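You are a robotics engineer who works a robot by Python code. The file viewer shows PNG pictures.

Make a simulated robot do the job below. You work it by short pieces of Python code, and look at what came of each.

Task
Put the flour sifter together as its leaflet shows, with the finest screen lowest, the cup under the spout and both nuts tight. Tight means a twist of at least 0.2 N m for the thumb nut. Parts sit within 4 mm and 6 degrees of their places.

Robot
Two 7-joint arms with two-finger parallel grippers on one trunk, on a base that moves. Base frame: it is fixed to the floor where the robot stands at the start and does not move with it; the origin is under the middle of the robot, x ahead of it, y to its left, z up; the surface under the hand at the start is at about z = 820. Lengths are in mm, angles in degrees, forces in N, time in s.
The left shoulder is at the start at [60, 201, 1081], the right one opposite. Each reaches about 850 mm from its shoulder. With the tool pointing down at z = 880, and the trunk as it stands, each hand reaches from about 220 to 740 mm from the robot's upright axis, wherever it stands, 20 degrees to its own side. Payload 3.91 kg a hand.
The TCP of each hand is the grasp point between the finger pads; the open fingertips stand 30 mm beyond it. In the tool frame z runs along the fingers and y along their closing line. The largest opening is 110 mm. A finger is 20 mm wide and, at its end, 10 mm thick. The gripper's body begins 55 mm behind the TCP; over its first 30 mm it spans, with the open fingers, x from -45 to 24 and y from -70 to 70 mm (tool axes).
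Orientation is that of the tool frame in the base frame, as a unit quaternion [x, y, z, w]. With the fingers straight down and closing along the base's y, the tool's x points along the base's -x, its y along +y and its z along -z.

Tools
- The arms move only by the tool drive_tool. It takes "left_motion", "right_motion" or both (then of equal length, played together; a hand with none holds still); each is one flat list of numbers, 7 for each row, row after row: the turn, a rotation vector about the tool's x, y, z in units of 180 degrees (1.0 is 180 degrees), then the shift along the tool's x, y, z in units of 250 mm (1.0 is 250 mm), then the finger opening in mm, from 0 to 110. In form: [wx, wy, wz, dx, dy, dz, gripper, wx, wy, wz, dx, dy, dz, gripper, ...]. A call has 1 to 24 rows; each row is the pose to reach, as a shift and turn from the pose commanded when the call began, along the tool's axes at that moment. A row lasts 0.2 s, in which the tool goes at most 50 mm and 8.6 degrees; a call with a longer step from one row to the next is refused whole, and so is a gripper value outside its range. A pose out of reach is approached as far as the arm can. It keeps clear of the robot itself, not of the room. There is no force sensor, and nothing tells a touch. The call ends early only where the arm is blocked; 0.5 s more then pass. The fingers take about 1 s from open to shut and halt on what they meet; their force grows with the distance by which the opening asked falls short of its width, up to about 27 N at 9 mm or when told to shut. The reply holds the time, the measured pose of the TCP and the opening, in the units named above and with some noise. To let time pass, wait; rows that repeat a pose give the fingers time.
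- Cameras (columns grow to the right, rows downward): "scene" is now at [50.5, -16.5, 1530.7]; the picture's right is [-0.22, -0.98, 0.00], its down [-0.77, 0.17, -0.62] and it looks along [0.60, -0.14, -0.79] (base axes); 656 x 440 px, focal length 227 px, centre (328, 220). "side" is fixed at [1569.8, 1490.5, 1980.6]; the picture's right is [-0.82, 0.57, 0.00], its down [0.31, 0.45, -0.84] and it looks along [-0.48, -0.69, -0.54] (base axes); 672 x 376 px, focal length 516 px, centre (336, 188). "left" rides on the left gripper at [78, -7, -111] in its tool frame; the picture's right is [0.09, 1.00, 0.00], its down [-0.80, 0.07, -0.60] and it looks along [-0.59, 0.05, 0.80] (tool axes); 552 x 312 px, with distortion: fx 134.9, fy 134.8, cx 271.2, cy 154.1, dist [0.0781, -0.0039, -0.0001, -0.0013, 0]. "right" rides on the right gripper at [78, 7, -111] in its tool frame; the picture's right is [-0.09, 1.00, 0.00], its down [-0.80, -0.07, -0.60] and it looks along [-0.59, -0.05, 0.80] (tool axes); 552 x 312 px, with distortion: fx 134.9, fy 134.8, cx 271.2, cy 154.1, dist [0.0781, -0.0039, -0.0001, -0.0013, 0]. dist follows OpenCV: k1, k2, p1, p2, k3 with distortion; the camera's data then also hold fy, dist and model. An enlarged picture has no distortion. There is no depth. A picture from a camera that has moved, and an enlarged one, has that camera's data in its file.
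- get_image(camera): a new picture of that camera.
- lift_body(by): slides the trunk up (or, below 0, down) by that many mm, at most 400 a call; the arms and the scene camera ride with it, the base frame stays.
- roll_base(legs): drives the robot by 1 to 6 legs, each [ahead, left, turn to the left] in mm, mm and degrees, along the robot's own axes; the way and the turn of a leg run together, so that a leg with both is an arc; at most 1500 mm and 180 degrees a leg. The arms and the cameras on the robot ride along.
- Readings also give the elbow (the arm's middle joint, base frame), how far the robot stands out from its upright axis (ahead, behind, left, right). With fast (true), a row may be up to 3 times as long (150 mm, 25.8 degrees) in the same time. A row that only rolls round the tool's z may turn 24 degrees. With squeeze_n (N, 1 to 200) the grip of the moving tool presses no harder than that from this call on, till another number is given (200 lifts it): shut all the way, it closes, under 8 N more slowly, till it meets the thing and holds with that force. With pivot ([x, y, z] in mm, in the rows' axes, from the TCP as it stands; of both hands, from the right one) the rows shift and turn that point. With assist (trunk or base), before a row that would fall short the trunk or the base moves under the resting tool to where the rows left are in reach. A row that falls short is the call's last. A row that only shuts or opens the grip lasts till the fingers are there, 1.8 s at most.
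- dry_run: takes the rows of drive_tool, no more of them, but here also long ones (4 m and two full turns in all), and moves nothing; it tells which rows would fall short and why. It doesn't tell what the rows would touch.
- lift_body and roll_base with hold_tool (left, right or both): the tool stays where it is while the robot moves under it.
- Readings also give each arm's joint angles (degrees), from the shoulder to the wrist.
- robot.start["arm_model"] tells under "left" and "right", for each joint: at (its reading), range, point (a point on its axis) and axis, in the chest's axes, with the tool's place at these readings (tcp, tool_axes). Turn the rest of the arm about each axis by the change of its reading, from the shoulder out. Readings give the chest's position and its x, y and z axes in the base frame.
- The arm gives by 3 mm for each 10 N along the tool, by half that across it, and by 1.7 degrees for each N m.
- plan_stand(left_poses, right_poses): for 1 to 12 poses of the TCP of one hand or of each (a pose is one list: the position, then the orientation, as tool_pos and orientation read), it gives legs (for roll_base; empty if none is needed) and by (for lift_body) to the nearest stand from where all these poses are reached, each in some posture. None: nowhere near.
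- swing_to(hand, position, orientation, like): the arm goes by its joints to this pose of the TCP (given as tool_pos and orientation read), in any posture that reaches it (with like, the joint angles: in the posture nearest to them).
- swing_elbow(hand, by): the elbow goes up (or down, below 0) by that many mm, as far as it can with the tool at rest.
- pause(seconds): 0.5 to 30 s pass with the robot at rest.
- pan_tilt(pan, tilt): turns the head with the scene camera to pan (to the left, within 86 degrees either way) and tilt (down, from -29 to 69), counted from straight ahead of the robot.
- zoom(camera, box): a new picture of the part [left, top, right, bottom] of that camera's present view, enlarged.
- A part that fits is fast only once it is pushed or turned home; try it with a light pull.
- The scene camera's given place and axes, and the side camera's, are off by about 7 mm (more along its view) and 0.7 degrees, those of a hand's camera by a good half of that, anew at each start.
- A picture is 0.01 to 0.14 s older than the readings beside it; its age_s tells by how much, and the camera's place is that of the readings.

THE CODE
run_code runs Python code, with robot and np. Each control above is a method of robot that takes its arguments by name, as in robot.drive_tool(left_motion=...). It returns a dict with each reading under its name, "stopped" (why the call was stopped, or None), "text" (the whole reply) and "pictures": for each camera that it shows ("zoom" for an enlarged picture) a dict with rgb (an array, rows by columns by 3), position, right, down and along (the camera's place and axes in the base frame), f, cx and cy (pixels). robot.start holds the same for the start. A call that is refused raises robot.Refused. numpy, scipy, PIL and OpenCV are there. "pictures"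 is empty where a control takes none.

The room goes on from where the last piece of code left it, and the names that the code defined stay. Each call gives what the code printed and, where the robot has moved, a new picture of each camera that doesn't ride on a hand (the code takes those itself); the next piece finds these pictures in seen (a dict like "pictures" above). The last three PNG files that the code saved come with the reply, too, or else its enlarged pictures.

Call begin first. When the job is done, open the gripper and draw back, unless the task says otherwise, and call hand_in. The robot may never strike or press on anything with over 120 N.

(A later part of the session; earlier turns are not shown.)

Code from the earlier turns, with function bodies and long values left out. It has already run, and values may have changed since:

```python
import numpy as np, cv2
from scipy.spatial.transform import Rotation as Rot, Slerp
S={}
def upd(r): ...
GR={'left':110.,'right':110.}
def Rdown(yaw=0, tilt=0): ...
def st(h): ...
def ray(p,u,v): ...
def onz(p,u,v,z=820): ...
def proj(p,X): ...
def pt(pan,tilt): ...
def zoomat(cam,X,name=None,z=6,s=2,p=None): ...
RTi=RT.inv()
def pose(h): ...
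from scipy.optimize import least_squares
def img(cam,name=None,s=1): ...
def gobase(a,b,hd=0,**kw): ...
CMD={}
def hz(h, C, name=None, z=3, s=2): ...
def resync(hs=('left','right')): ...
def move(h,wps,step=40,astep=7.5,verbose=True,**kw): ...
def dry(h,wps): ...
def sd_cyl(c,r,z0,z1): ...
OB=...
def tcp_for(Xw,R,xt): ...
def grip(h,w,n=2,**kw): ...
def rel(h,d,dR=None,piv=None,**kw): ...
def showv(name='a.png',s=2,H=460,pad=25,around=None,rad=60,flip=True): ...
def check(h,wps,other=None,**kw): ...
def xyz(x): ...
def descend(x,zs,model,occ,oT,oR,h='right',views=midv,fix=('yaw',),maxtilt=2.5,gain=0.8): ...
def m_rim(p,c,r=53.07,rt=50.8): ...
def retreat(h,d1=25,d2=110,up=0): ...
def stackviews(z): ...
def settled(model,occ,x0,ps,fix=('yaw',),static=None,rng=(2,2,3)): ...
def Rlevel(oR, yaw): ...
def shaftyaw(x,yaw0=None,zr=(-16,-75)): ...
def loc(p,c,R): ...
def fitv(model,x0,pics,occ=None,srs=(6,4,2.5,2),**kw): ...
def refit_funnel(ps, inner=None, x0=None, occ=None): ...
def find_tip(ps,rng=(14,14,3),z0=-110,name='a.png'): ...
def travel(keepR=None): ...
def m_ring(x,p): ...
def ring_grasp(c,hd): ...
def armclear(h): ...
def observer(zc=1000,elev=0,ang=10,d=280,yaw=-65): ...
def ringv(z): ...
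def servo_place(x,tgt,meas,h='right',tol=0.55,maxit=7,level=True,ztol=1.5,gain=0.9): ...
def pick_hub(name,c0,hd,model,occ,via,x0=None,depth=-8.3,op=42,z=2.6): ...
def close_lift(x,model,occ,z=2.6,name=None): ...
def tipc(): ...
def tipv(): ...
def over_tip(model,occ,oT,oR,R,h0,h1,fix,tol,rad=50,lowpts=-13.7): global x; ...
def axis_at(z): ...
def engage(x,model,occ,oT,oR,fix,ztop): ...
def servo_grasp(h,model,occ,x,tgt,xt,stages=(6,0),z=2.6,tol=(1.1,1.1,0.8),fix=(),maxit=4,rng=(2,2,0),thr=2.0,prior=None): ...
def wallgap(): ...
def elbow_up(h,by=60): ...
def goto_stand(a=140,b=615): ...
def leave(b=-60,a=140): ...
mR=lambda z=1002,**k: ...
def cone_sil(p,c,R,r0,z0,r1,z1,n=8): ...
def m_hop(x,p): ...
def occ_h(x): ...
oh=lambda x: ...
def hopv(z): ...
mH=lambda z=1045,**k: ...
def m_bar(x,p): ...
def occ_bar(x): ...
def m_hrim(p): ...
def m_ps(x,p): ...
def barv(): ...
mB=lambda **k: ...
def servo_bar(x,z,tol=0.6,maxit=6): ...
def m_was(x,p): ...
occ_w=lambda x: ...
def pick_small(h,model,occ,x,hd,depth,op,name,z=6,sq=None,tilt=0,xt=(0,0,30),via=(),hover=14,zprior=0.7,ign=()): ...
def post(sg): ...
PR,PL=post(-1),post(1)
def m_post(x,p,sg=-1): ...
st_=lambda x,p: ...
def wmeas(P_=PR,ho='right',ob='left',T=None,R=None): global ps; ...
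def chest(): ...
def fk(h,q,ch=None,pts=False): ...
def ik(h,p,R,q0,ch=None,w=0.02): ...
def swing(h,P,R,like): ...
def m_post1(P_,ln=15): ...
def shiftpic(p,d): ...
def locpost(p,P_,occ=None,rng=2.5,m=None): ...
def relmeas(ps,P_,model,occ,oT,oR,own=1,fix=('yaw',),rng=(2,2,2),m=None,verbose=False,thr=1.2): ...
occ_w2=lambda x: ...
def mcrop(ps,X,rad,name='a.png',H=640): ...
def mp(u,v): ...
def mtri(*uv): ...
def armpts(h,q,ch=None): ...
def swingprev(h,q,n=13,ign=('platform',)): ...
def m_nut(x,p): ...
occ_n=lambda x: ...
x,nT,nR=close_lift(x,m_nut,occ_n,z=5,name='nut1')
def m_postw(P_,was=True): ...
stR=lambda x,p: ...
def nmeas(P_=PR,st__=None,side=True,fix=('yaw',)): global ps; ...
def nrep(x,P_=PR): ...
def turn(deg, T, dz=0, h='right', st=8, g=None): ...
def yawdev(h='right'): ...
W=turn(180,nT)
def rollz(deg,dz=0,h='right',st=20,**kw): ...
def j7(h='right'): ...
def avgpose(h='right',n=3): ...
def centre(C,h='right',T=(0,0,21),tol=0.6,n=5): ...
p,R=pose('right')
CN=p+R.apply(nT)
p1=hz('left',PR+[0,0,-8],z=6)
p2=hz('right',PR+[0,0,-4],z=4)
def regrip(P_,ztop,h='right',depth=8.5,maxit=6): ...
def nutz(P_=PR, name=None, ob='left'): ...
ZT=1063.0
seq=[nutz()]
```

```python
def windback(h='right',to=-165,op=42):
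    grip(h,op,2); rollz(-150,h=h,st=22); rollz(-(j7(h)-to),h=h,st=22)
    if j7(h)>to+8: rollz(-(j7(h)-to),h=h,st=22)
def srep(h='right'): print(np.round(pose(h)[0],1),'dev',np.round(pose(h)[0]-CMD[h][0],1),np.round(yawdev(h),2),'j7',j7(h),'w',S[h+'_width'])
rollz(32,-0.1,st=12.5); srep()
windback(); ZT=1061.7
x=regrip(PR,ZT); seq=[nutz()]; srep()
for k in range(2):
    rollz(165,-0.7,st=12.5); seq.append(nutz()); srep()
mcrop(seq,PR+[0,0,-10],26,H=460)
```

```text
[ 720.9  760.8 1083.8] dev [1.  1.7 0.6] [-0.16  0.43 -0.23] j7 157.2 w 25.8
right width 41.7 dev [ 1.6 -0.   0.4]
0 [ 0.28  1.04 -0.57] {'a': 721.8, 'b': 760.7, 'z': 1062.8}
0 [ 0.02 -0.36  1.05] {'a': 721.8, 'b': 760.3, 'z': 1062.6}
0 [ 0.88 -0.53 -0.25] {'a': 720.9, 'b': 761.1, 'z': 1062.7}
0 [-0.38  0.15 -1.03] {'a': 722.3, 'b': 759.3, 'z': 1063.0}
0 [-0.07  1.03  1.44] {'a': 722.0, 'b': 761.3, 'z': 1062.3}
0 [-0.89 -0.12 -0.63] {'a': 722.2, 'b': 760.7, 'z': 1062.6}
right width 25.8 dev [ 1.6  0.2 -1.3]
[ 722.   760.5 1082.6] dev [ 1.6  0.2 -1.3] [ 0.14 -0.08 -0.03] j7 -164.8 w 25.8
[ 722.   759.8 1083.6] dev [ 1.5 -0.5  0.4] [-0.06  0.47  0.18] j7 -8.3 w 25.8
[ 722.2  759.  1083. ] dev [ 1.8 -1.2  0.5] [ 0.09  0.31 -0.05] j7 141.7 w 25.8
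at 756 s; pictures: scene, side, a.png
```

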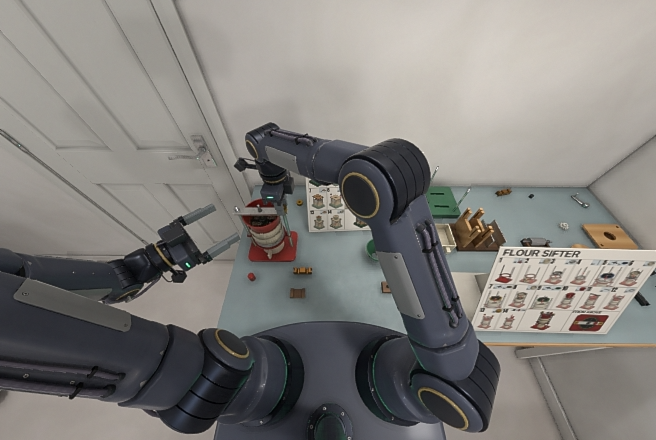

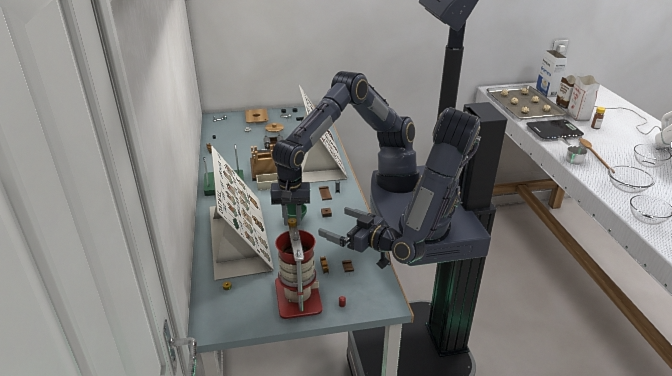

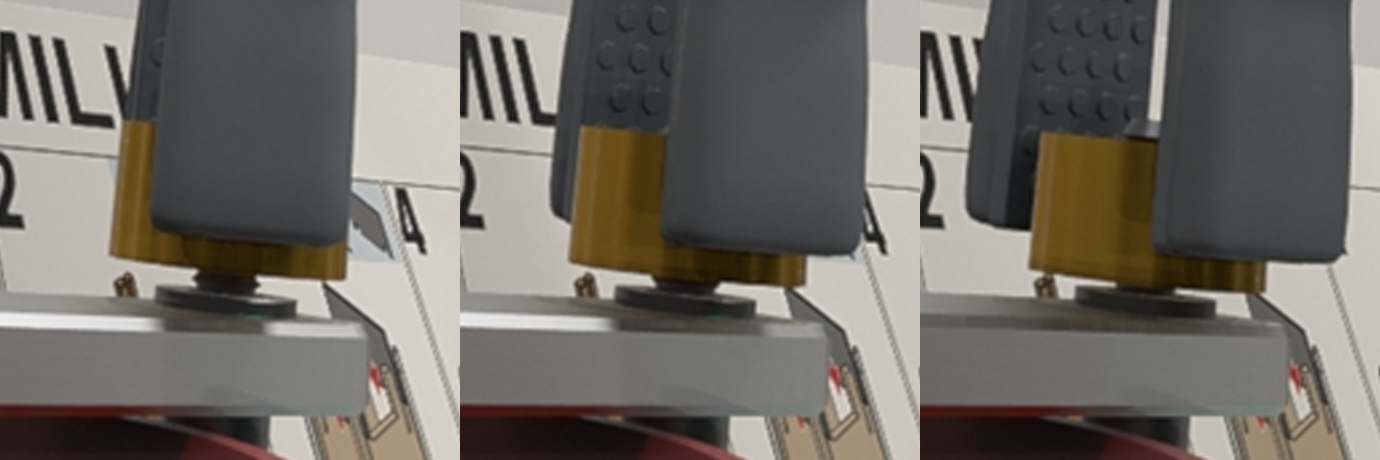

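```python
def gray(p): return np.asarray(p['rgb']).astype(np.float32).mean(2)
def trk_init(cam,X,rad=22):
    p=zoomat(cam,X,z=6); uv=proj(p,X)[0]; r=int(rad*p['f']/((np.array(X)-p['position'])@p['along'])); u,v=int(uv[0]),int(uv[1])
    return dict(cam=cam,X=np.array(X,float),T=gray(p)[v-r:v+r,u-r:u+r],off=np.array([u-r,v-r])-uv,k=rad/r)
def trk(t):
    p=zoomat(t['cam'],t['X'],z=6); m=cv2.matchTemplate(gray(p),t['T'],cv2.TM_CCOEFF_NORMED); v,u=np.unravel_index(m.argmax(),m.shape)
    sub=lambda a,b,c:0.5*(a-c)/(a-2*b+c)
    d=np.array([u+sub(*m[v,u-1:u+2]),v+sub(*m[v-1:v+2,u])])-t['off']-proj(p,t['X'])[0]
    return np.round(d*t['k'],2),round(float(m.max()),2)
TK=trk_init('side',[721,900,835],30)
rollz(20,-0.1,st=12.5); srep()
windback(); ZT=1060.6
x=regrip(PR,ZT+0.8,maxit=4); seq=[nutz()]; srep(); print(trk(TK))
rollz(160,-0.7,st=12.5); seq.append(nutz()); srep(); print(trk(TK))
for k in range(7):
    rollz(20,-0.05,st=7); srep(); d=trk(TK); print(d)
    if np.abs(d[0]).max()>1.2 or yawdev()[2]<-0.55: break
seq.append(nutz())
mcrop(seq,PR+[0,0,-10],26,H=460)
```

```text
[ 722.5  759.  1082.9] dev [ 2.  -1.3  0.5] [ 0.29  0.22 -0.18] j7 160.1 w 25.7
right width 42.0 dev [ 0.6  0.3 -0.9]
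0 [-0.96 -0.28 -0.37] {'a': 721.5, 'b': 760.1, 'z': 1062.0}
0 [0.27 0.61 0.3 ] {'a': 722.2, 'b': 761.0, 'z': 1061.5}
0 [0.26 0.62 0.26] {'a': 722.3, 'b': 761.0, 'z': 1061.5}
touching?
right width 25.4 dev [ 0.9 -0.6 -0.2]
[ 720.7  759.9 1082.1] dev [ 0.9 -0.6 -0.2] [ 0.47 -0.   -0.13] j7 -164.6 w 25.4
(array([-0.05, -0.01]), 0.98)
[ 720.5  759.8 1081.5] dev [ 0.6 -0.8 -0.1] [-0.05  0.1  -0.05] j7 -12.5 w 25.4
(array([-0.07, -0.01]), 0.98)
[ 720.5  759.8 1081.5] dev [ 0.6 -0.8 -0. ] [-0.14  0.08 -0.02] j7 5.8 w 25.4
(array([-0.07, -0.01]), 0.98)
[ 720.   759.9 1082.2] dev [ 0.1 -0.6  0.7] [-0.12  0.11 -0.02] j7 24.1 w 25.4
(array([-0.07, -0.01]), 0.98)
[ 719.9  760.  1082.1] dev [ 0.1 -0.6  0.7] [-0.1   0.13 -0.07] j7 42.9 w 25.4
(array([-0.07, -0.01]), 0.98)
[ 719.9  760.  1082. ] dev [ 0.1 -0.6  0.6] [-0.19  0.17 -0.06] j7 60.9 w 25.4
(array([-0.04, -0.01]), 0.98)
[ 719.9  760.  1082. ] dev [ 0.1 -0.6  0.7] [-0.11  0.31 -0.05] j7 79.1 w 25.4
(array([-0.04, -0.01]), 0.98)
[ 719.9  760.  1081.9] dev [ 0.1 -0.6  0.6] [-0.12  0.23 -0.39] j7 96.7 w 25.4
(array([-0.03, -0.01]), 0.98)
[ 719.9  760.  1081.8] dev [ 0.1 -0.6  0.6] [-0.16  0.33 -0.22] j7 115.7 w 25.4
(array([-0.05, -0.01]), 0.99)
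at 774 s; pictures: scene, side, a.png
```

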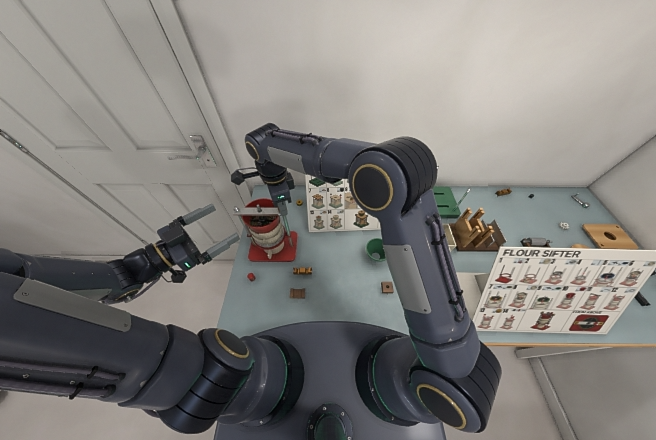

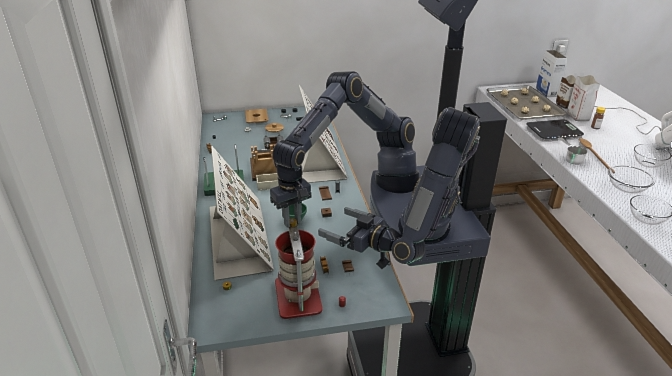

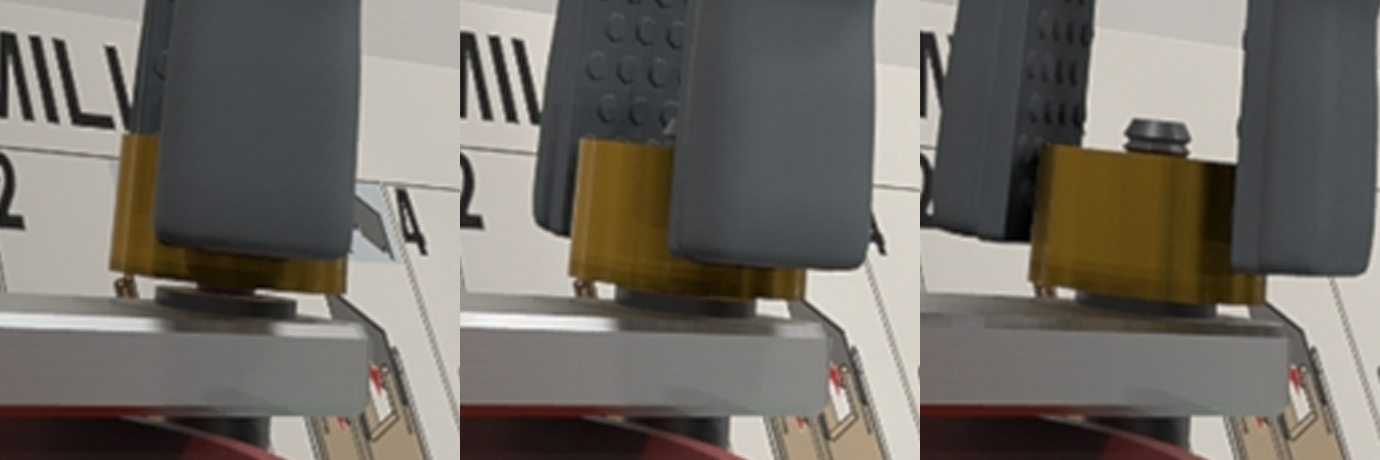

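```python
sq=[hz('right',PR+[0,0,-4],z=5)]
for k in range(4):
    rollz(12,0,st=6); srep(); d=trk(TK); print(d); sq.append(hz('right',PR+[0,0,-4],z=5))
    if np.abs(d[0]).max()>1.2: break
mcrop([sq[0],sq[2],sq[-1]],PR+[0,0,-4],20,H=460)
```

```text
[ 719.9  760.  1081.8] dev [ 0.1 -0.6  0.6] [-0.12  0.34 -0.03] j7 126.5 w 25.4
(array([-0.05, -0.01]), 0.99)
[ 719.9  760.1 1081.8] dev [ 0.  -0.5  0.6] [-0.02  0.26 -0.17] j7 137.0 w 25.4
(array([-0.04, -0.  ]), 1.0)
[ 720.   760.1 1081.7] dev [ 0.1 -0.4  0.5] [-0.1   0.21 -0.05] j7 147.8 w 25.4
(array([-0.02,  0.  ]), 1.0)
[ 720.   760.1 1081.7] dev [ 0.1 -0.4  0.5] [-0.12  0.32  0.01] j7 158.6 w 25.4
(array([-0.03,  0.01]), 0.99)
at 777 s; pictures: scene, side, a.png
```

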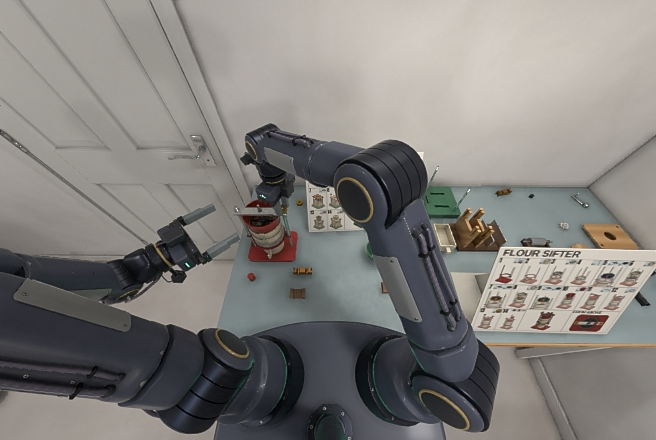

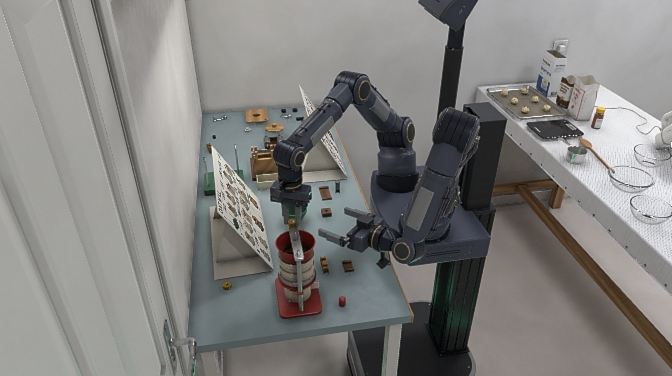

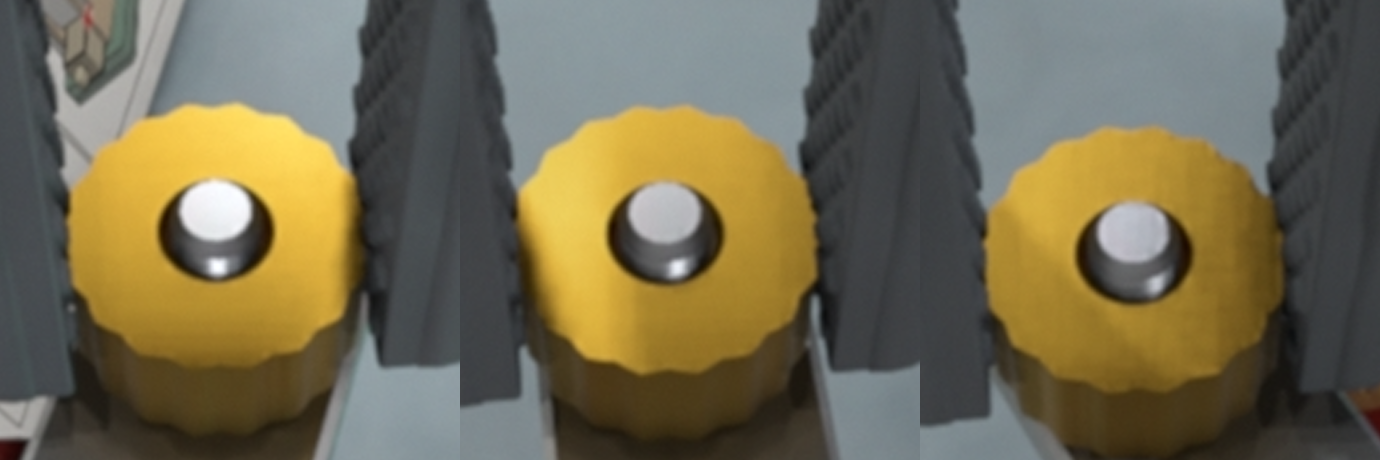

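```python
windback(to=-100); seq=[nutz()]
x=regrip(PR,1060.2,maxit=4); srep(); sq=[hz('right',PR+[0,0,-4],z=5)]
for k in range(14):
    rollz(15,-0.05,st=7.5); srep(); d=trk(TK); print(d); sq.append(hz('right',PR+[0,0,-4],z=5))
    if np.abs(d[0]).max()>1.2 or yawdev()[2]<-0.6: break
seq.append(nutz())
mcrop(seq,PR+[0,0,-10],26,H=460)
mcrop([sq[0],sq[-2],sq[-1]],PR+[0,0,-4],20,'b.png',H=460)
```

```text
right width 42.3 dev [-0.2 -1.  -0.2]
0 [ 0.3   0.25 -1.48] {'a': 721.8, 'b': 760.2, 'z': 1059.8}
0 [ 0.31 -0.51  0.94] {'a': 721.2, 'b': 760.2, 'z': 1059.9}
0 [-0.13  0.76 -0.5 ] {'a': 721.6, 'b': 760.6, 'z': 1060.0}
0 [ 0.05 -0.2   0.4 ] {'a': 721.5, 'b': 759.4, 'z': 1059.9}
right width 25.5 dev [ 0.6 -1.1 -0.1]
[ 720.9  759.8 1080.1] dev [ 0.6 -1.1 -0.1] [ 0.01 -0.26 -0.18] j7 -92.5 w 25.5
[ 720.8  759.8 1080.1] dev [ 0.5 -1.2 -0. ] [-0.06 -0.1  -0.35] j7 -78.4 w 25.5
(array([-0.06, -0.01]), 0.98)
[ 720.8  759.8 1080. ] dev [ 0.5 -1.2 -0.1] [-0.07 -0.09 -0.17] j7 -63.9 w 25.5
(array([-0.05, -0.01]), 0.98)
[ 720.8  759.8 1080. ] dev [ 0.5 -1.2 -0. ] [-0.08 -0.08 -0.16] j7 -49.6 w 25.5
(array([-0.08, -0.01]), 0.98)
[ 720.7  759.8 1080. ] dev [ 0.4 -1.2  0. ] [-0.02 -0.16 -0.27] j7 -35.7 w 25.5
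(array([-0.08, -0.01]), 0.98)
[ 720.8  759.8 1079.9] dev [ 0.5 -1.2 -0. ] [-0.1  -0.06 -0.41] j7 -22.1 w 25.5
(array([-0.07, -0.01]), 0.98)
[ 720.7  760.  1079.9] dev [ 0.4 -1.   0. ] [ 0.13  0.3  -0.43] j7 -8.2 w 25.4
(array([-0.06, -0.01]), 0.98)
[ 720.9  760.  1079.9] dev [ 0.7 -1.   0.1] [ 0.06  0.25 -0.48] j7 6.0 w 25.2
(array([-0.06, -0.01]), 0.98)
[ 721.1  759.9 1079.9] dev [ 0.8 -1.   0.1] [-0.13  0.1  -0.65] j7 19.5 w 25.2
(array([-0.06, -0.01]), 0.98)
at 791 s; pictures: scene, side, a.png, b.png
```

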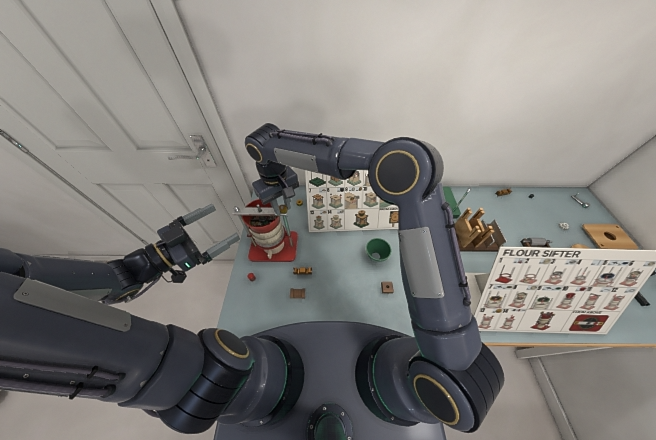

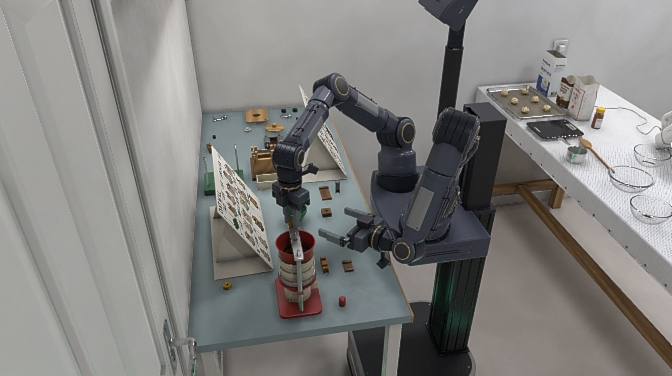

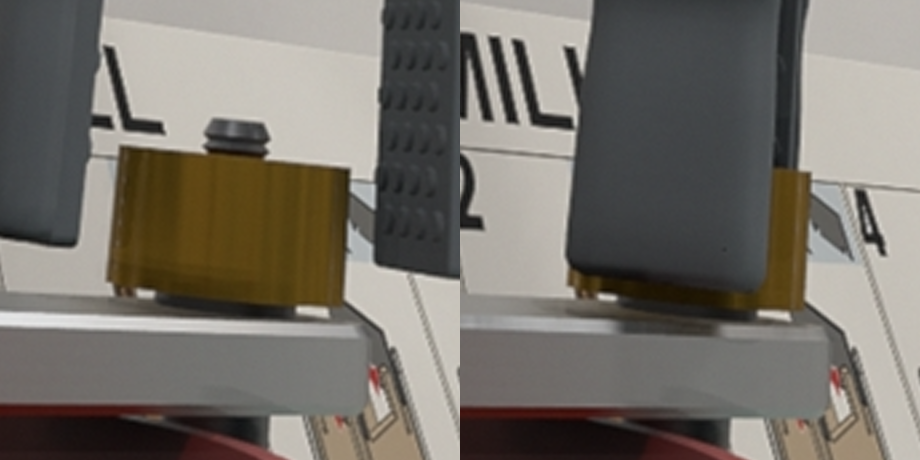

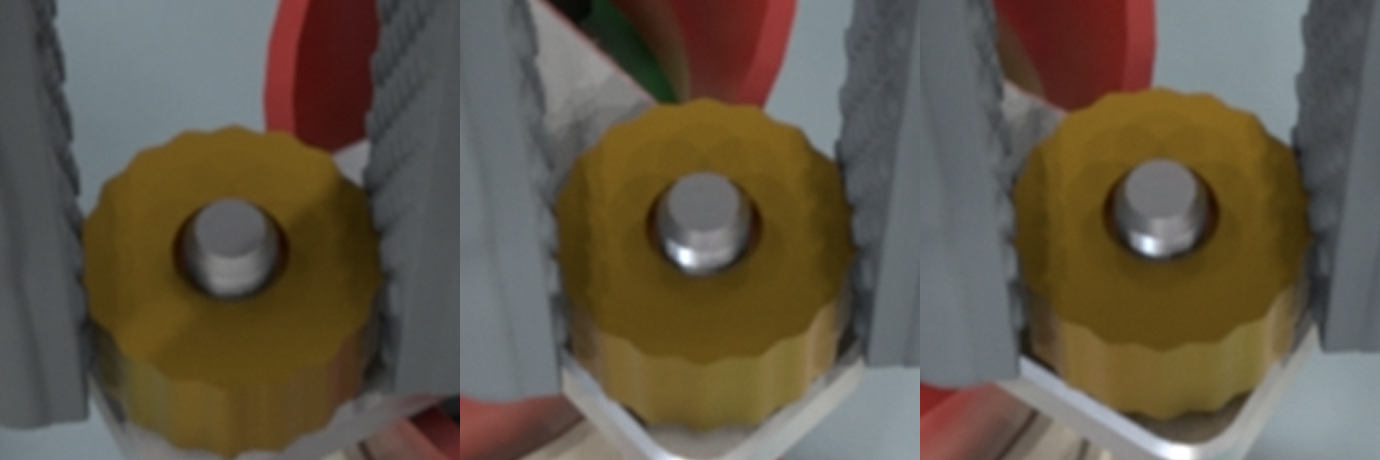

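```python
sq=[hz('right',PR+[0,0,-4],z=5)]
for k in range(5):
    rollz(8,0,st=4); srep(); d=trk(TK); print(d); sq.append(hz('right',PR+[0,0,-4],z=5))
    if np.abs(d[0]).max()>1.2 or yawdev()[2]<-1.0: break
mcrop([sq[0],sq[len(sq)//2],sq[-1]],PR+[0,0,-4],20,'b.png',H=460)
```

```text
[ 721.   759.9 1079.9] dev [ 0.7 -1.1  0.1] [-0.12  0.11 -0.72] j7 26.8 w 25.2
(array([-0.07, -0.01]), 0.98)
[ 721.2  760.  1079.8] dev [ 0.9 -1.   0. ] [ 0.12  0.34 -0.69] j7 34.0 w 25.7
(array([-0.07, -0.01]), 0.98)
[ 721.1  759.9 1079.8] dev [ 0.8 -1.   0. ] [ 0.14  0.22 -0.66] j7 41.5 w 25.7
(array([-0.08, -0.01]), 0.98)
[ 721.9  760.7 1079.5] dev [ 1.6 -0.2 -0.3] [ 0.04  0.23 -0.91] j7 48.3 w 25.7
(array([-0.07, -0.01]), 0.98)
[ 721.4  760.7 1079.5] dev [ 1.1 -0.2 -0.3] [ 0.25  0.06 -0.61] j7 56.0 w 25.7
(array([-0.06, -0.01]), 0.98)
at 795 s; pictures: scene, side, b.png
```

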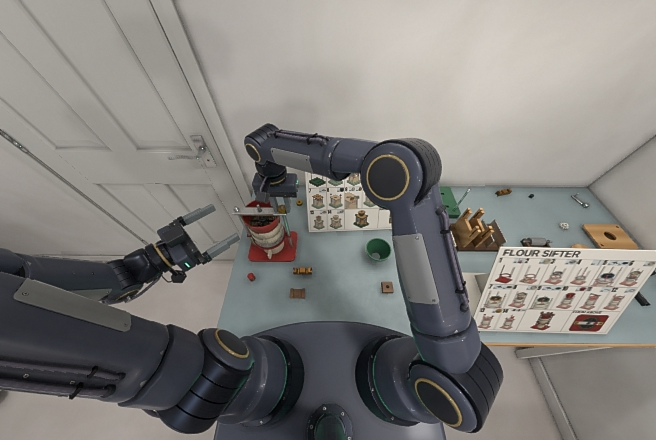

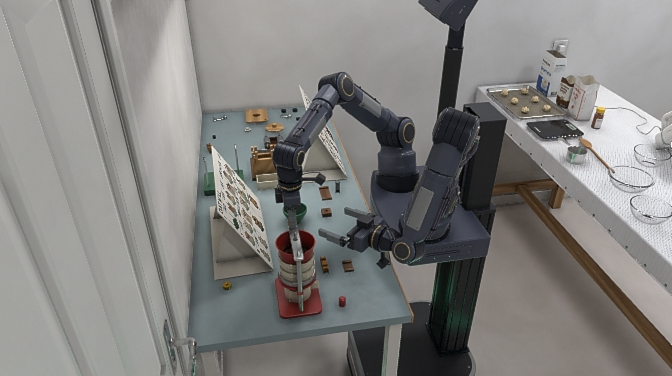

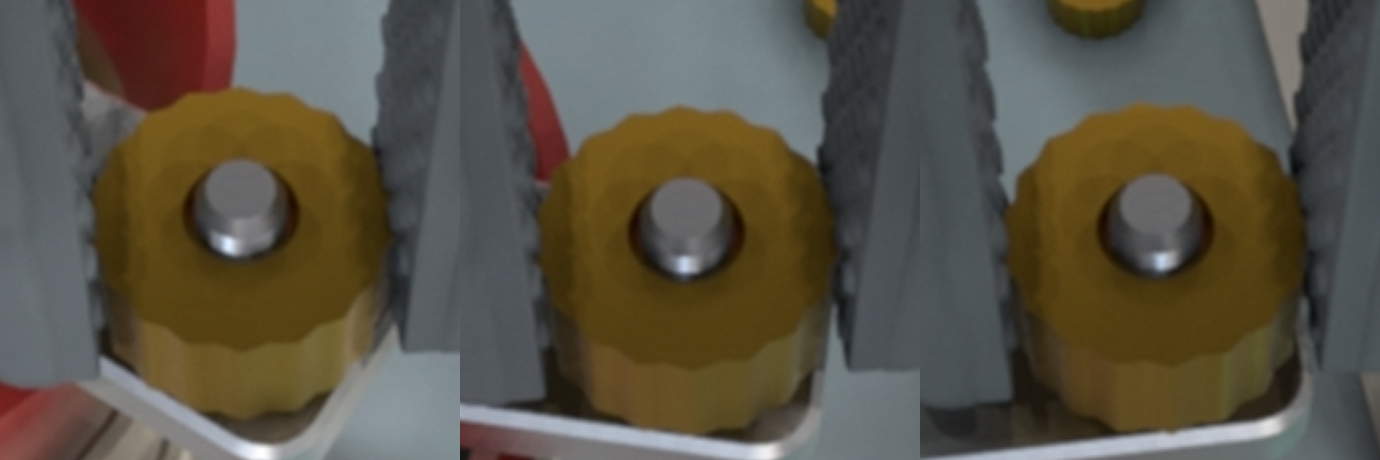

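```python
def rawimg(h):
    return img(h)
def yawflow(p0,p1,h='right',zpl=821):
    g0=gray(p0).astype(np.uint8); g1=gray(p1).astype(np.uint8)
    pts=cv2.goodFeaturesToTrack(g0,600,0.004,5); q,ok,_=cv2.calcOpticalFlowPyrLK(g0,g1,pts,None,winSize=(13,13),maxLevel=1)
    pts=pts[ok[:,0]==1,0]; q=q[ok[:,0]==1,0]; X=[];U=[];U0=[]
    for a,b in zip(pts,q):
        o,d=ray(p0,*a)
        if d[2]>-0.25: continue
        P=o+d*(zpl-o[2])/d[2]
        if np.linalg.norm(a-b)<0.02: continue
        X.append(P);U.append(b-a)
    X=np.array(X);U=np.array(U); u0=proj(p0,X); c=pose(h)[0]
    def r(v):
        Y=Rot.from_rotvec(np.radians(v[:3])).inv().apply(X-c-v[3:])+c
        return np.r_[(proj(p0,Y)-u0-U).ravel(),v[3:]*0.15,v[:2]*0.5]
    s=least_squares(r,np.zeros(6),loss='cauchy',f_scale=0.12); e=np.abs(s.fun[:-5]).reshape(-1,2).max(1)
    return np.round(s.x,2),int((e<0.2).sum()),len(e)
def springback(h='right'):
    p0=img(h); y0=yawdev(h); q0=np.array(S[h+'_joint angles']); R0=fk(h,q0)[1]
    grip(h,42,3); upd(robot.pause(seconds=0.5))
    p1=img(h); y1=yawdev(h); q1=np.array(S[h+'_joint angles']); R1=fk(h,q1)[1]
    print('reading',np.round(y1-y0,2),'joints',np.round(np.degrees((R0.inv()*R1).as_rotvec()),2),'picture (world axes)',yawflow(p0,p1,h))
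    return p0,p1
rollz(3,0,st=3); srep()
pp=springback(); mcrop([nutz()],PR+[0,0,-10],26,H=460)
```

```text
[ 721.4  760.7 1079.4] dev [ 1.1 -0.2 -0.4] [ 0.14  0.08 -0.67] j7 58.8 w 25.8
right width 42.0 dev [ 1.2  0.  -0.2]
reading [0.14 0.08 0.58] joints [ 0.05 -0.    0.54] picture (world axes) (array([-0.05,  0.11, -0.51, -0.64,  1.26,  0.91]), 34, 471)
at 797 s; pictures: scene, side, a.png
```

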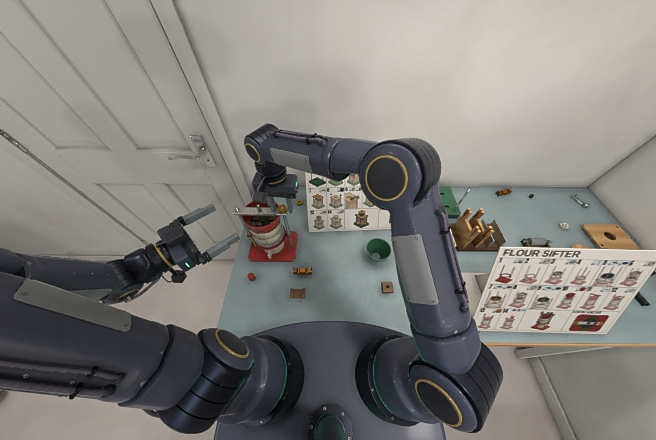

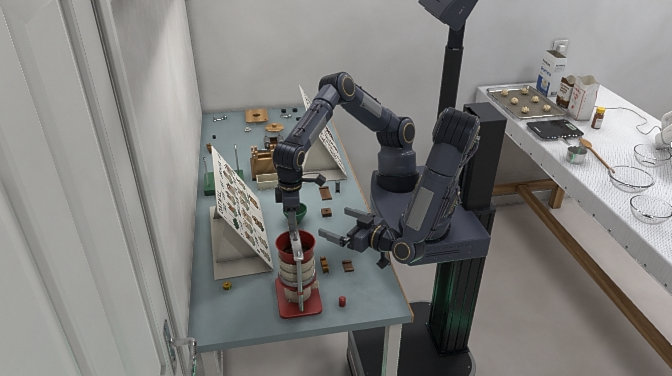

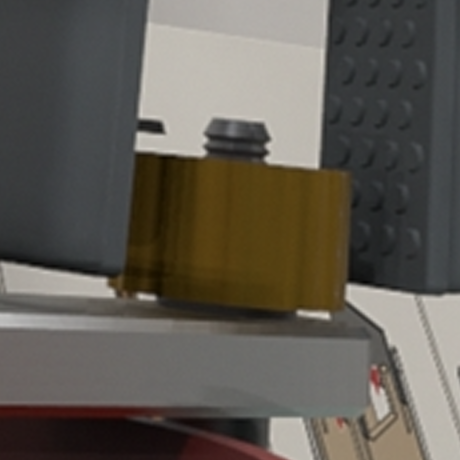

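```python
OB['nutR']=sd_cyl(PR[:2],13.6,1046,1060)
rel('right',[0,0,70])
s_=img('side')
for uv in[(480,90),(560,190),(640,290)]: print(uv,np.round(onz(s_,*uv,z=800)))
print(S['stands out'])
pt(70,45); img('scene','a.png',2); pt(0,52)
```

```text
right p=[ 718.3  761.2 1151. ] z=[-0.003 -0.005 -1.   ] y=[ 0.11   0.994 -0.005] w=42.0 j=[-38.  56.  13.  55. -24.  86.  58.]
(480, 90) [-554. -651.  800.]
(560, 190) [-430.  412.  800.]
(640, 290) [-362.  993.  800.]
[529.0, 287.0, 490.0, 297.0]
at 802 s; pictures: scene, side, a.png
```

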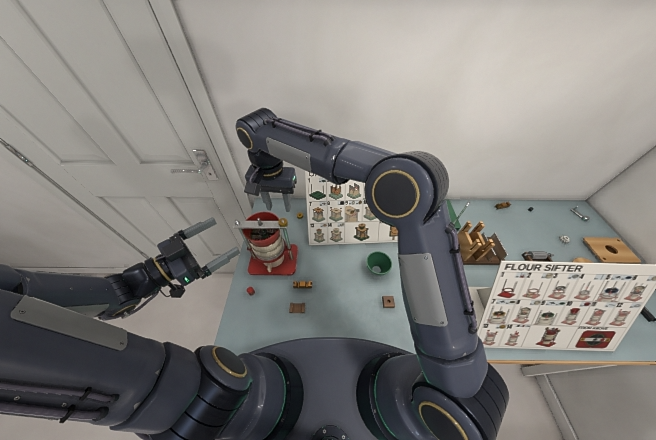

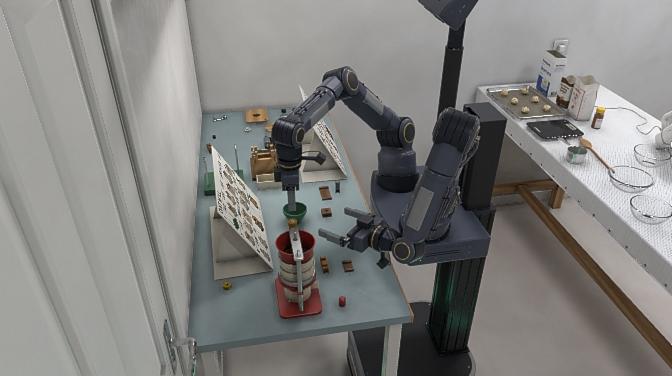

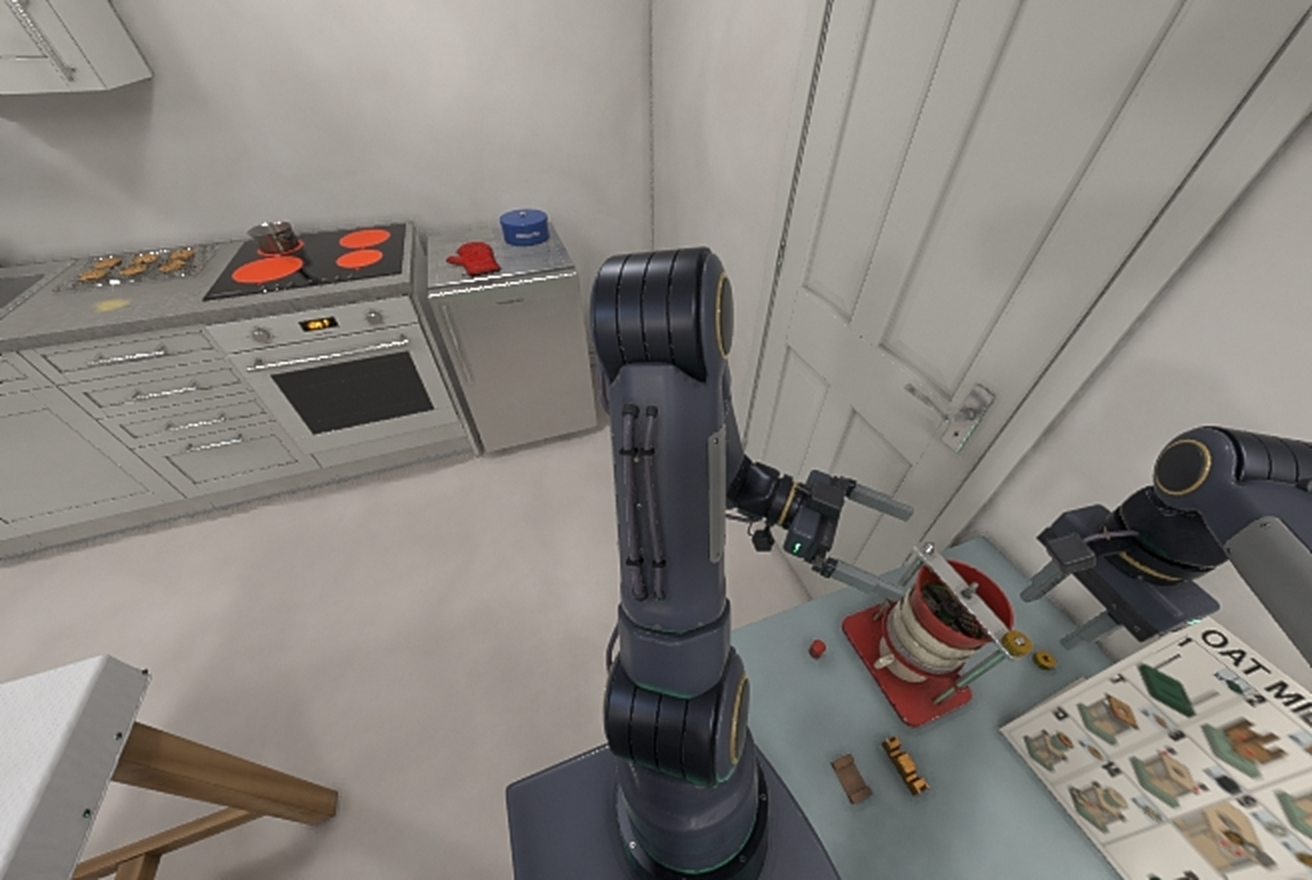

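```python
WL=[([600,960,1170],Rdown(-35,62),110),([620,1000,1190],Rdown(-15,35),110)]
b=check('left',WL,lim=20); t=dry('left',WL); print(t)
if b or 'every' not in t: raise SystemExit
move('left',WL); armclear('left')
WR=[([700,700,1190],Rdown(-5,0),42),([620,480,1200],Rdown(0,10),42)]
b=check('right',WR,lim=20); t=dry('right',WR); print(t)
if b or 'every' not in t: raise SystemExit
move('right',WR); armclear('right')
gobase(60,620); gobase(60,1275)
```

```text
clear
every row is in reach
left p=[ 616.4  999.2 1188.7] z=[ 0.555 -0.149 -0.818] y=[ 0.254  0.967 -0.004] w=109.9 j=[ 53. -13.  17. 113.  21.  48. -66.]
arm clear table 281 elbow [ 257.  876. 1476.]
clear
every row is in reach
right p=[ 620.1  477.7 1197.9] z=[ 0.169 -0.001 -0.986] y=[ 0.001  1.    -0.001] w=42.0 j=[-18.   5.  10. 108. -25.  70.  35.]
arm clear table 280 elbow [ 329.  311. 1466.]
base [ 59.  619.7   0. ] None [415.0, 287.0, 468.0, 381.0]
base [6.2700e+01 1.2672e+03 4.0000e-01] None [415.0, 287.0, 467.0, 382.0]
at 812 s; pictures: scene, side
```

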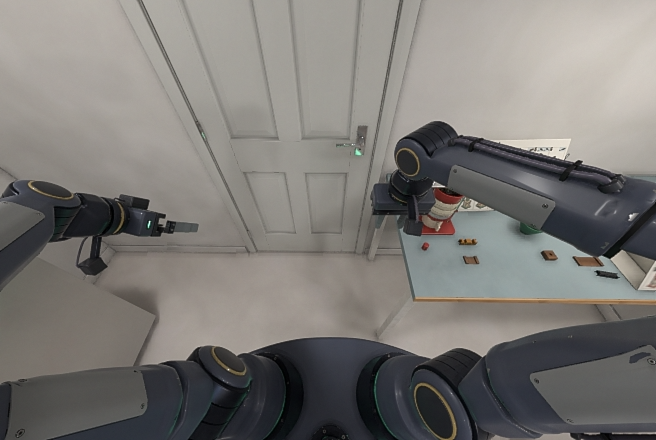

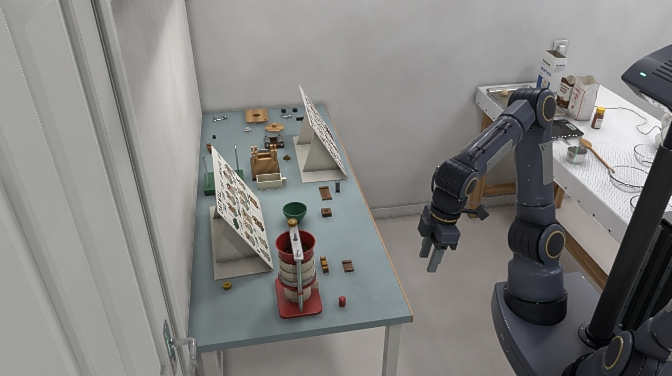

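```python
sc=img('scene')
print('fridge',np.round(onz(sc,157,315,0)),np.round(onz(sc,138,360,0)),'door',np.round(onz(sc,300,253,0)),'leg',np.round(onz(sc,380,338,0)))
fr=onz(sc,157,315,0)
if fr[1]>1267+467+100:
    gobase(420,1270)
    pt(-30,52)
    c=np.array([935,748,832.]); ps=[zoomat('scene',c,z=6),zoomat('side',c,z=6)]
    mcrop(ps,c,70,H=600)
```

```text
fridge [ 561. 2420.    0.] [ 301. 2411.    0.] door [1044. 1496.    0.] leg [428. 938.   0.]
base [ 4.1220e+02  1.2678e+03 -3.0000e-01] None [416.0, 287.0, 468.0, 381.0]
at 816 s; pictures: scene, side, a.png
```

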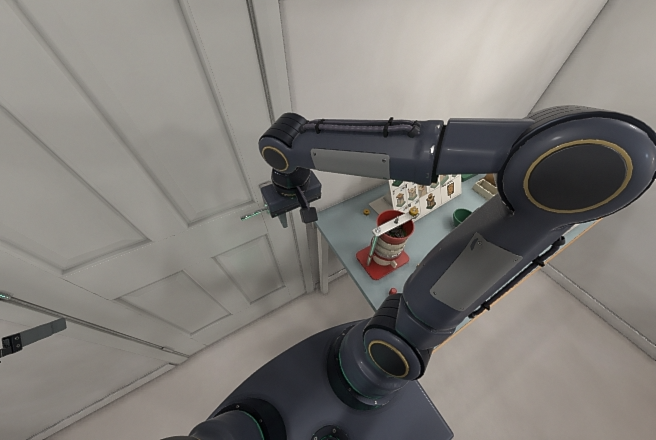

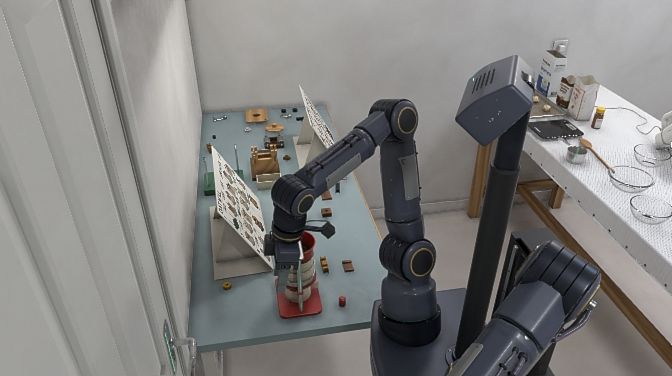

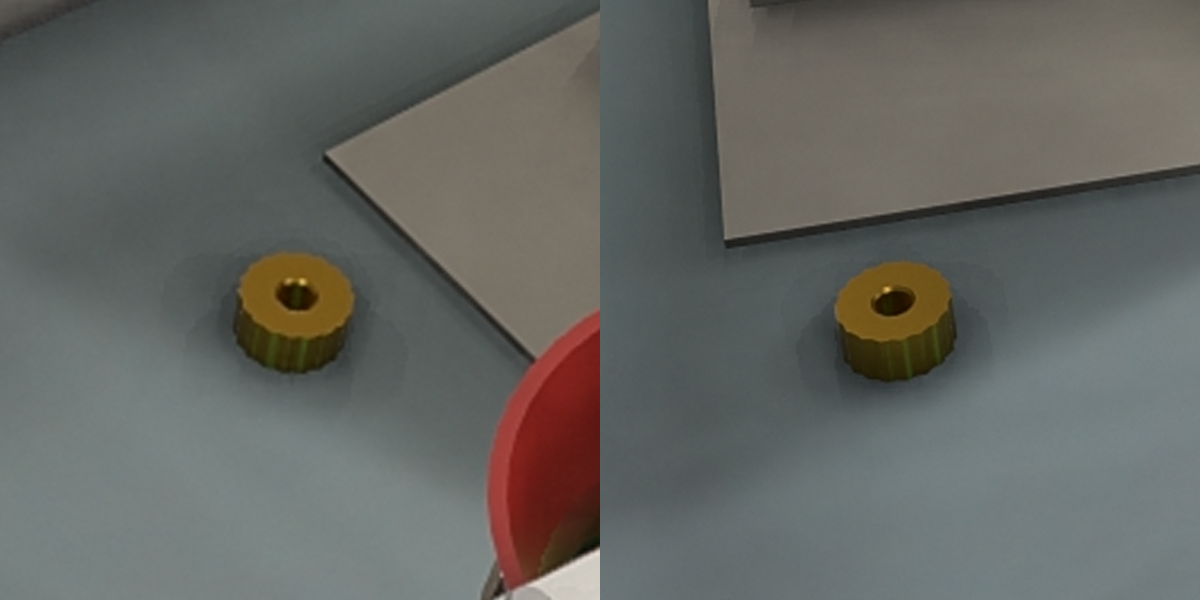

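```python
A=onz(*mp(296,294),832.3); B=onz(*mp(893,300),832.3); print(A,B)
xn2=fitv(m_nut,dict(a=(A[0]+B[0])/2,b=(A[1]+B[1])/2,z=832.3),ps,None,srs=(8,4,3,2),jit=(0.1,1),prior={'z':(832.3,0.3)})
print('plate corner',onz(*mp(326,157),822),onz(*mp(725,243),822))
s_=img('side'); sc=img('scene')
z_=zoomat('side',[940,703,1060],'b.png',z=5,s=1)
for hd_,tl in[(-45,15),(-60,15),(-60,22),(-75,15),(-75,22),(-90,20),(-60,30)]:
    Ra=Rdown(hd_,tl); Pa=tcp_for(xyz(xn2)+[0,0,-7],Ra,(0,0,30))
    q,e=ik('right',Pa,Ra,[-18,40,10,90,-25,70,60]); P=armpts('right',q)
    d={k:round(float(f(P).min()-50)) for k,f in OB.items() if k!='platform'}; ks=sorted(d,key=d.get)[:3]
    print(hd_,tl,np.round(q),round(e,1),[(k,d[k]) for k in ks],check('right',[(Pa,Ra,42)],start=(Pa+[0,0,1],Ra),ign=('table','nut2'),lim=50,pr=False))
```

```text
[936.77656565 747.89189016 832.3       ] [936.57505073 748.01565143 832.3       ]
{'a': 937.07, 'b': 747.37, 'z': 832.21} | inl ['85/96', '90/96'] med [0.19 0.22]
plate corner [975.13638881 708.78940311 822.        ] [976.35692479 709.75716723 822.        ]
-45 15 [ 33.  54.  -2.  75. -36.  29.  37.] 0.0 [('leafO', 38), ('funnel', 50), ('shaft', 65)] {('body', 'leafO'): (31.6, [932.0, 753.0, 854.0]), ('wrist', 'leafO'): (44.4, [932.0, 753.0, 854.0]), ('cam', 'funnel'): (49.6, [932.0, 753.0, 854.0])}
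-60 15 [ 28.  55.  -9.  74. -33.  31.  52.] 0.0 [('leafO', 46), ('funnel', 59), ('wall', 70)] {('body', 'leafO'): (40.5, [933.0, 754.0, 854.0])}
-60 22 [ 20.  55. -19.  80. -37.  21.  63.] 0.0 [('funnel', 50), ('leafO', 61), ('shaft', 76)] {}
-75 15 [ 24.  57. -13.  71. -29.  35.  66.] 0.0 [('leafO', 53), ('wall', 60), ('funnel', 68)] {('body', 'wall'): (45.5, [935.0, 755.0, 854.0])}
-75 22 [ 17.  58. -22.  76. -34.  28.  76.] 0.0 [('wall', 65), ('funnel', 66), ('leafO', 70)] {('body', 'wall'): (48.3, [934.0, 758.0, 853.0])}
-90 20 [ 17.  60. -21.  69. -29.  37.  86.] 0.0 [('wall', 49), ('leafO', 72), ('funnel', 80)] {('body', 'wall'): (43.9, [937.0, 758.0, 853.0])}
-60 30 [  7.  61. -38.  85. -30.   8.  68.] 0.0 [('funnel', 43), ('postL', 75), ('bar', 75)] {('wrist', 'funnel'): (49.4, [930.0, 760.0, 851.0])}
at 816 s; pictures: b.png
```

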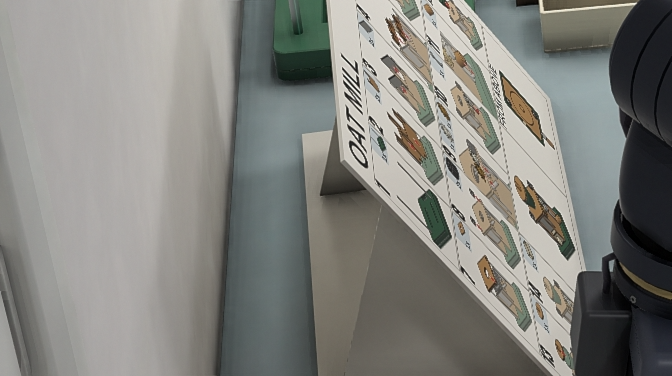

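```python
def armc(h):
    P=armpts(h,S[h+'_joint angles']); d={k:round(float(f(P).min()-52)) for k,f in OB.items() if k!='platform'}; ks=sorted(d,key=d.get)[:3]
    print('arm',[(k,d[k]) for k in ks],'elbow',np.round(RTi.apply(S[h+'_elbow']))); return d[ks[0]]
Ra=Rdown(-72,18); Pa=tcp_for(xyz(xn2)+[0,0,-7],Ra,(0,0,30))
WR=[([850,1020,1170],Rdown(-35,15),42),([895,900,1100],Rdown(-65,18),42),([915,830,990],Ra,42),(Pa+[-4,20,70],Ra,42)]
b=check('right',WR+[(Pa,Ra,42)],lim=35,ign=('table','nut2')); t=dry('right',WR+[(Pa,Ra)]); print(t)
if b or 'every' not in t: raise SystemExit
for w in WR:
    move('right',[w])
    if armc('right')<42: break
```

```text
clear
every row is in reach
right p=[ 849.5 1019.9 1169.5] z=[ 0.209 -0.148 -0.967] y=[ 0.574  0.819 -0.002] w=42.0 j=[-11.   9.  -0. 104. -34.  64.  57.]
arm [('wall', 164), ('postL', 236), ('bar', 244)] elbow [ 522.  961. 1461.]
right p=[ 895.3  899.4 1100.1] z=[ 0.128 -0.276 -0.952] y=[ 0.907  0.421 -0.   ] w=42.0 j=[ -2.  21. -12.  95. -37.  56.  74.]
arm [('wall', 108), ('postL', 174), ('funnel', 181)] elbow [ 592.  965. 1445.]
right p=[914.9 831.1 988.2] z=[ 0.093 -0.295 -0.951] y=[ 0.95   0.312 -0.003] w=42.0 j=[  9.  36. -16.  90. -36.  41.  75.]
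arm [('wall', 83), ('funnel', 97), ('leafO', 128)] elbow [ 668.  942. 1388.]
right p=[928.4 777.2 923.4] z=[ 0.093 -0.295 -0.951] y=[ 0.95   0.312 -0.003] w=42.0 j=[ 18.  46. -15.  81. -34.  36.  69.]
arm [('wall', 70), ('leafO', 70), ('funnel', 85)] elbow [ 700.  916. 1339.]
at 822 s; pictures: scene, side
```

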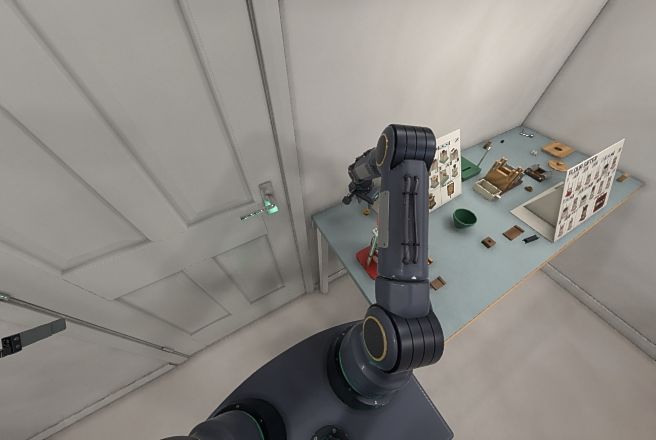

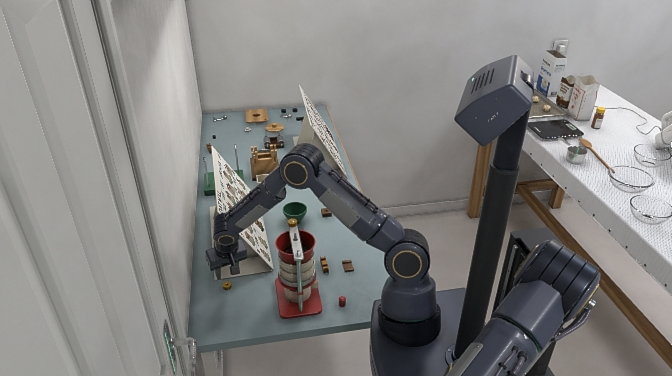

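```python
x,f=pick_small('right',m_nut,occ_n,dict(a=xn2['a'],b=xn2['b'],z=832.3),-72,-7.0,42,'nut2',z=5,tilt=18,zprior=0.4,hover=14); armc('right')
showv('a.png',s=3,around=xyz(x),rad=34)
```

```text
clear
right p=[935.1 757.1 870.6] z=[ 0.092 -0.294 -0.951] y=[ 0.95   0.313 -0.005] w=42.0 j=[ 23.  54. -13.  75. -36.  33.  70.]
arm clear wall 65 elbow [ 722.  899. 1298.]
{'a': 937.39, 'b': 747.28, 'z': 832.13} | inl ['60/96'] med [0.57]
10.0 [-0.37 -1.85 -7.78] {'a': 937.4, 'b': 747.3, 'z': 832.1}
0 [ 0.26  0.72 -9.99] {'a': 936.6, 'b': 747.5, 'z': 831.3}
0 [ 0.54 -0.02 -0.64] {'a': 937.3, 'b': 746.4, 'z': 832.0}
arm [('leafO', 55), ('funnel', 62), ('wall', 64)] elbow [ 727.  897. 1287.]
at 825 s; pictures: scene, side, a.png
```

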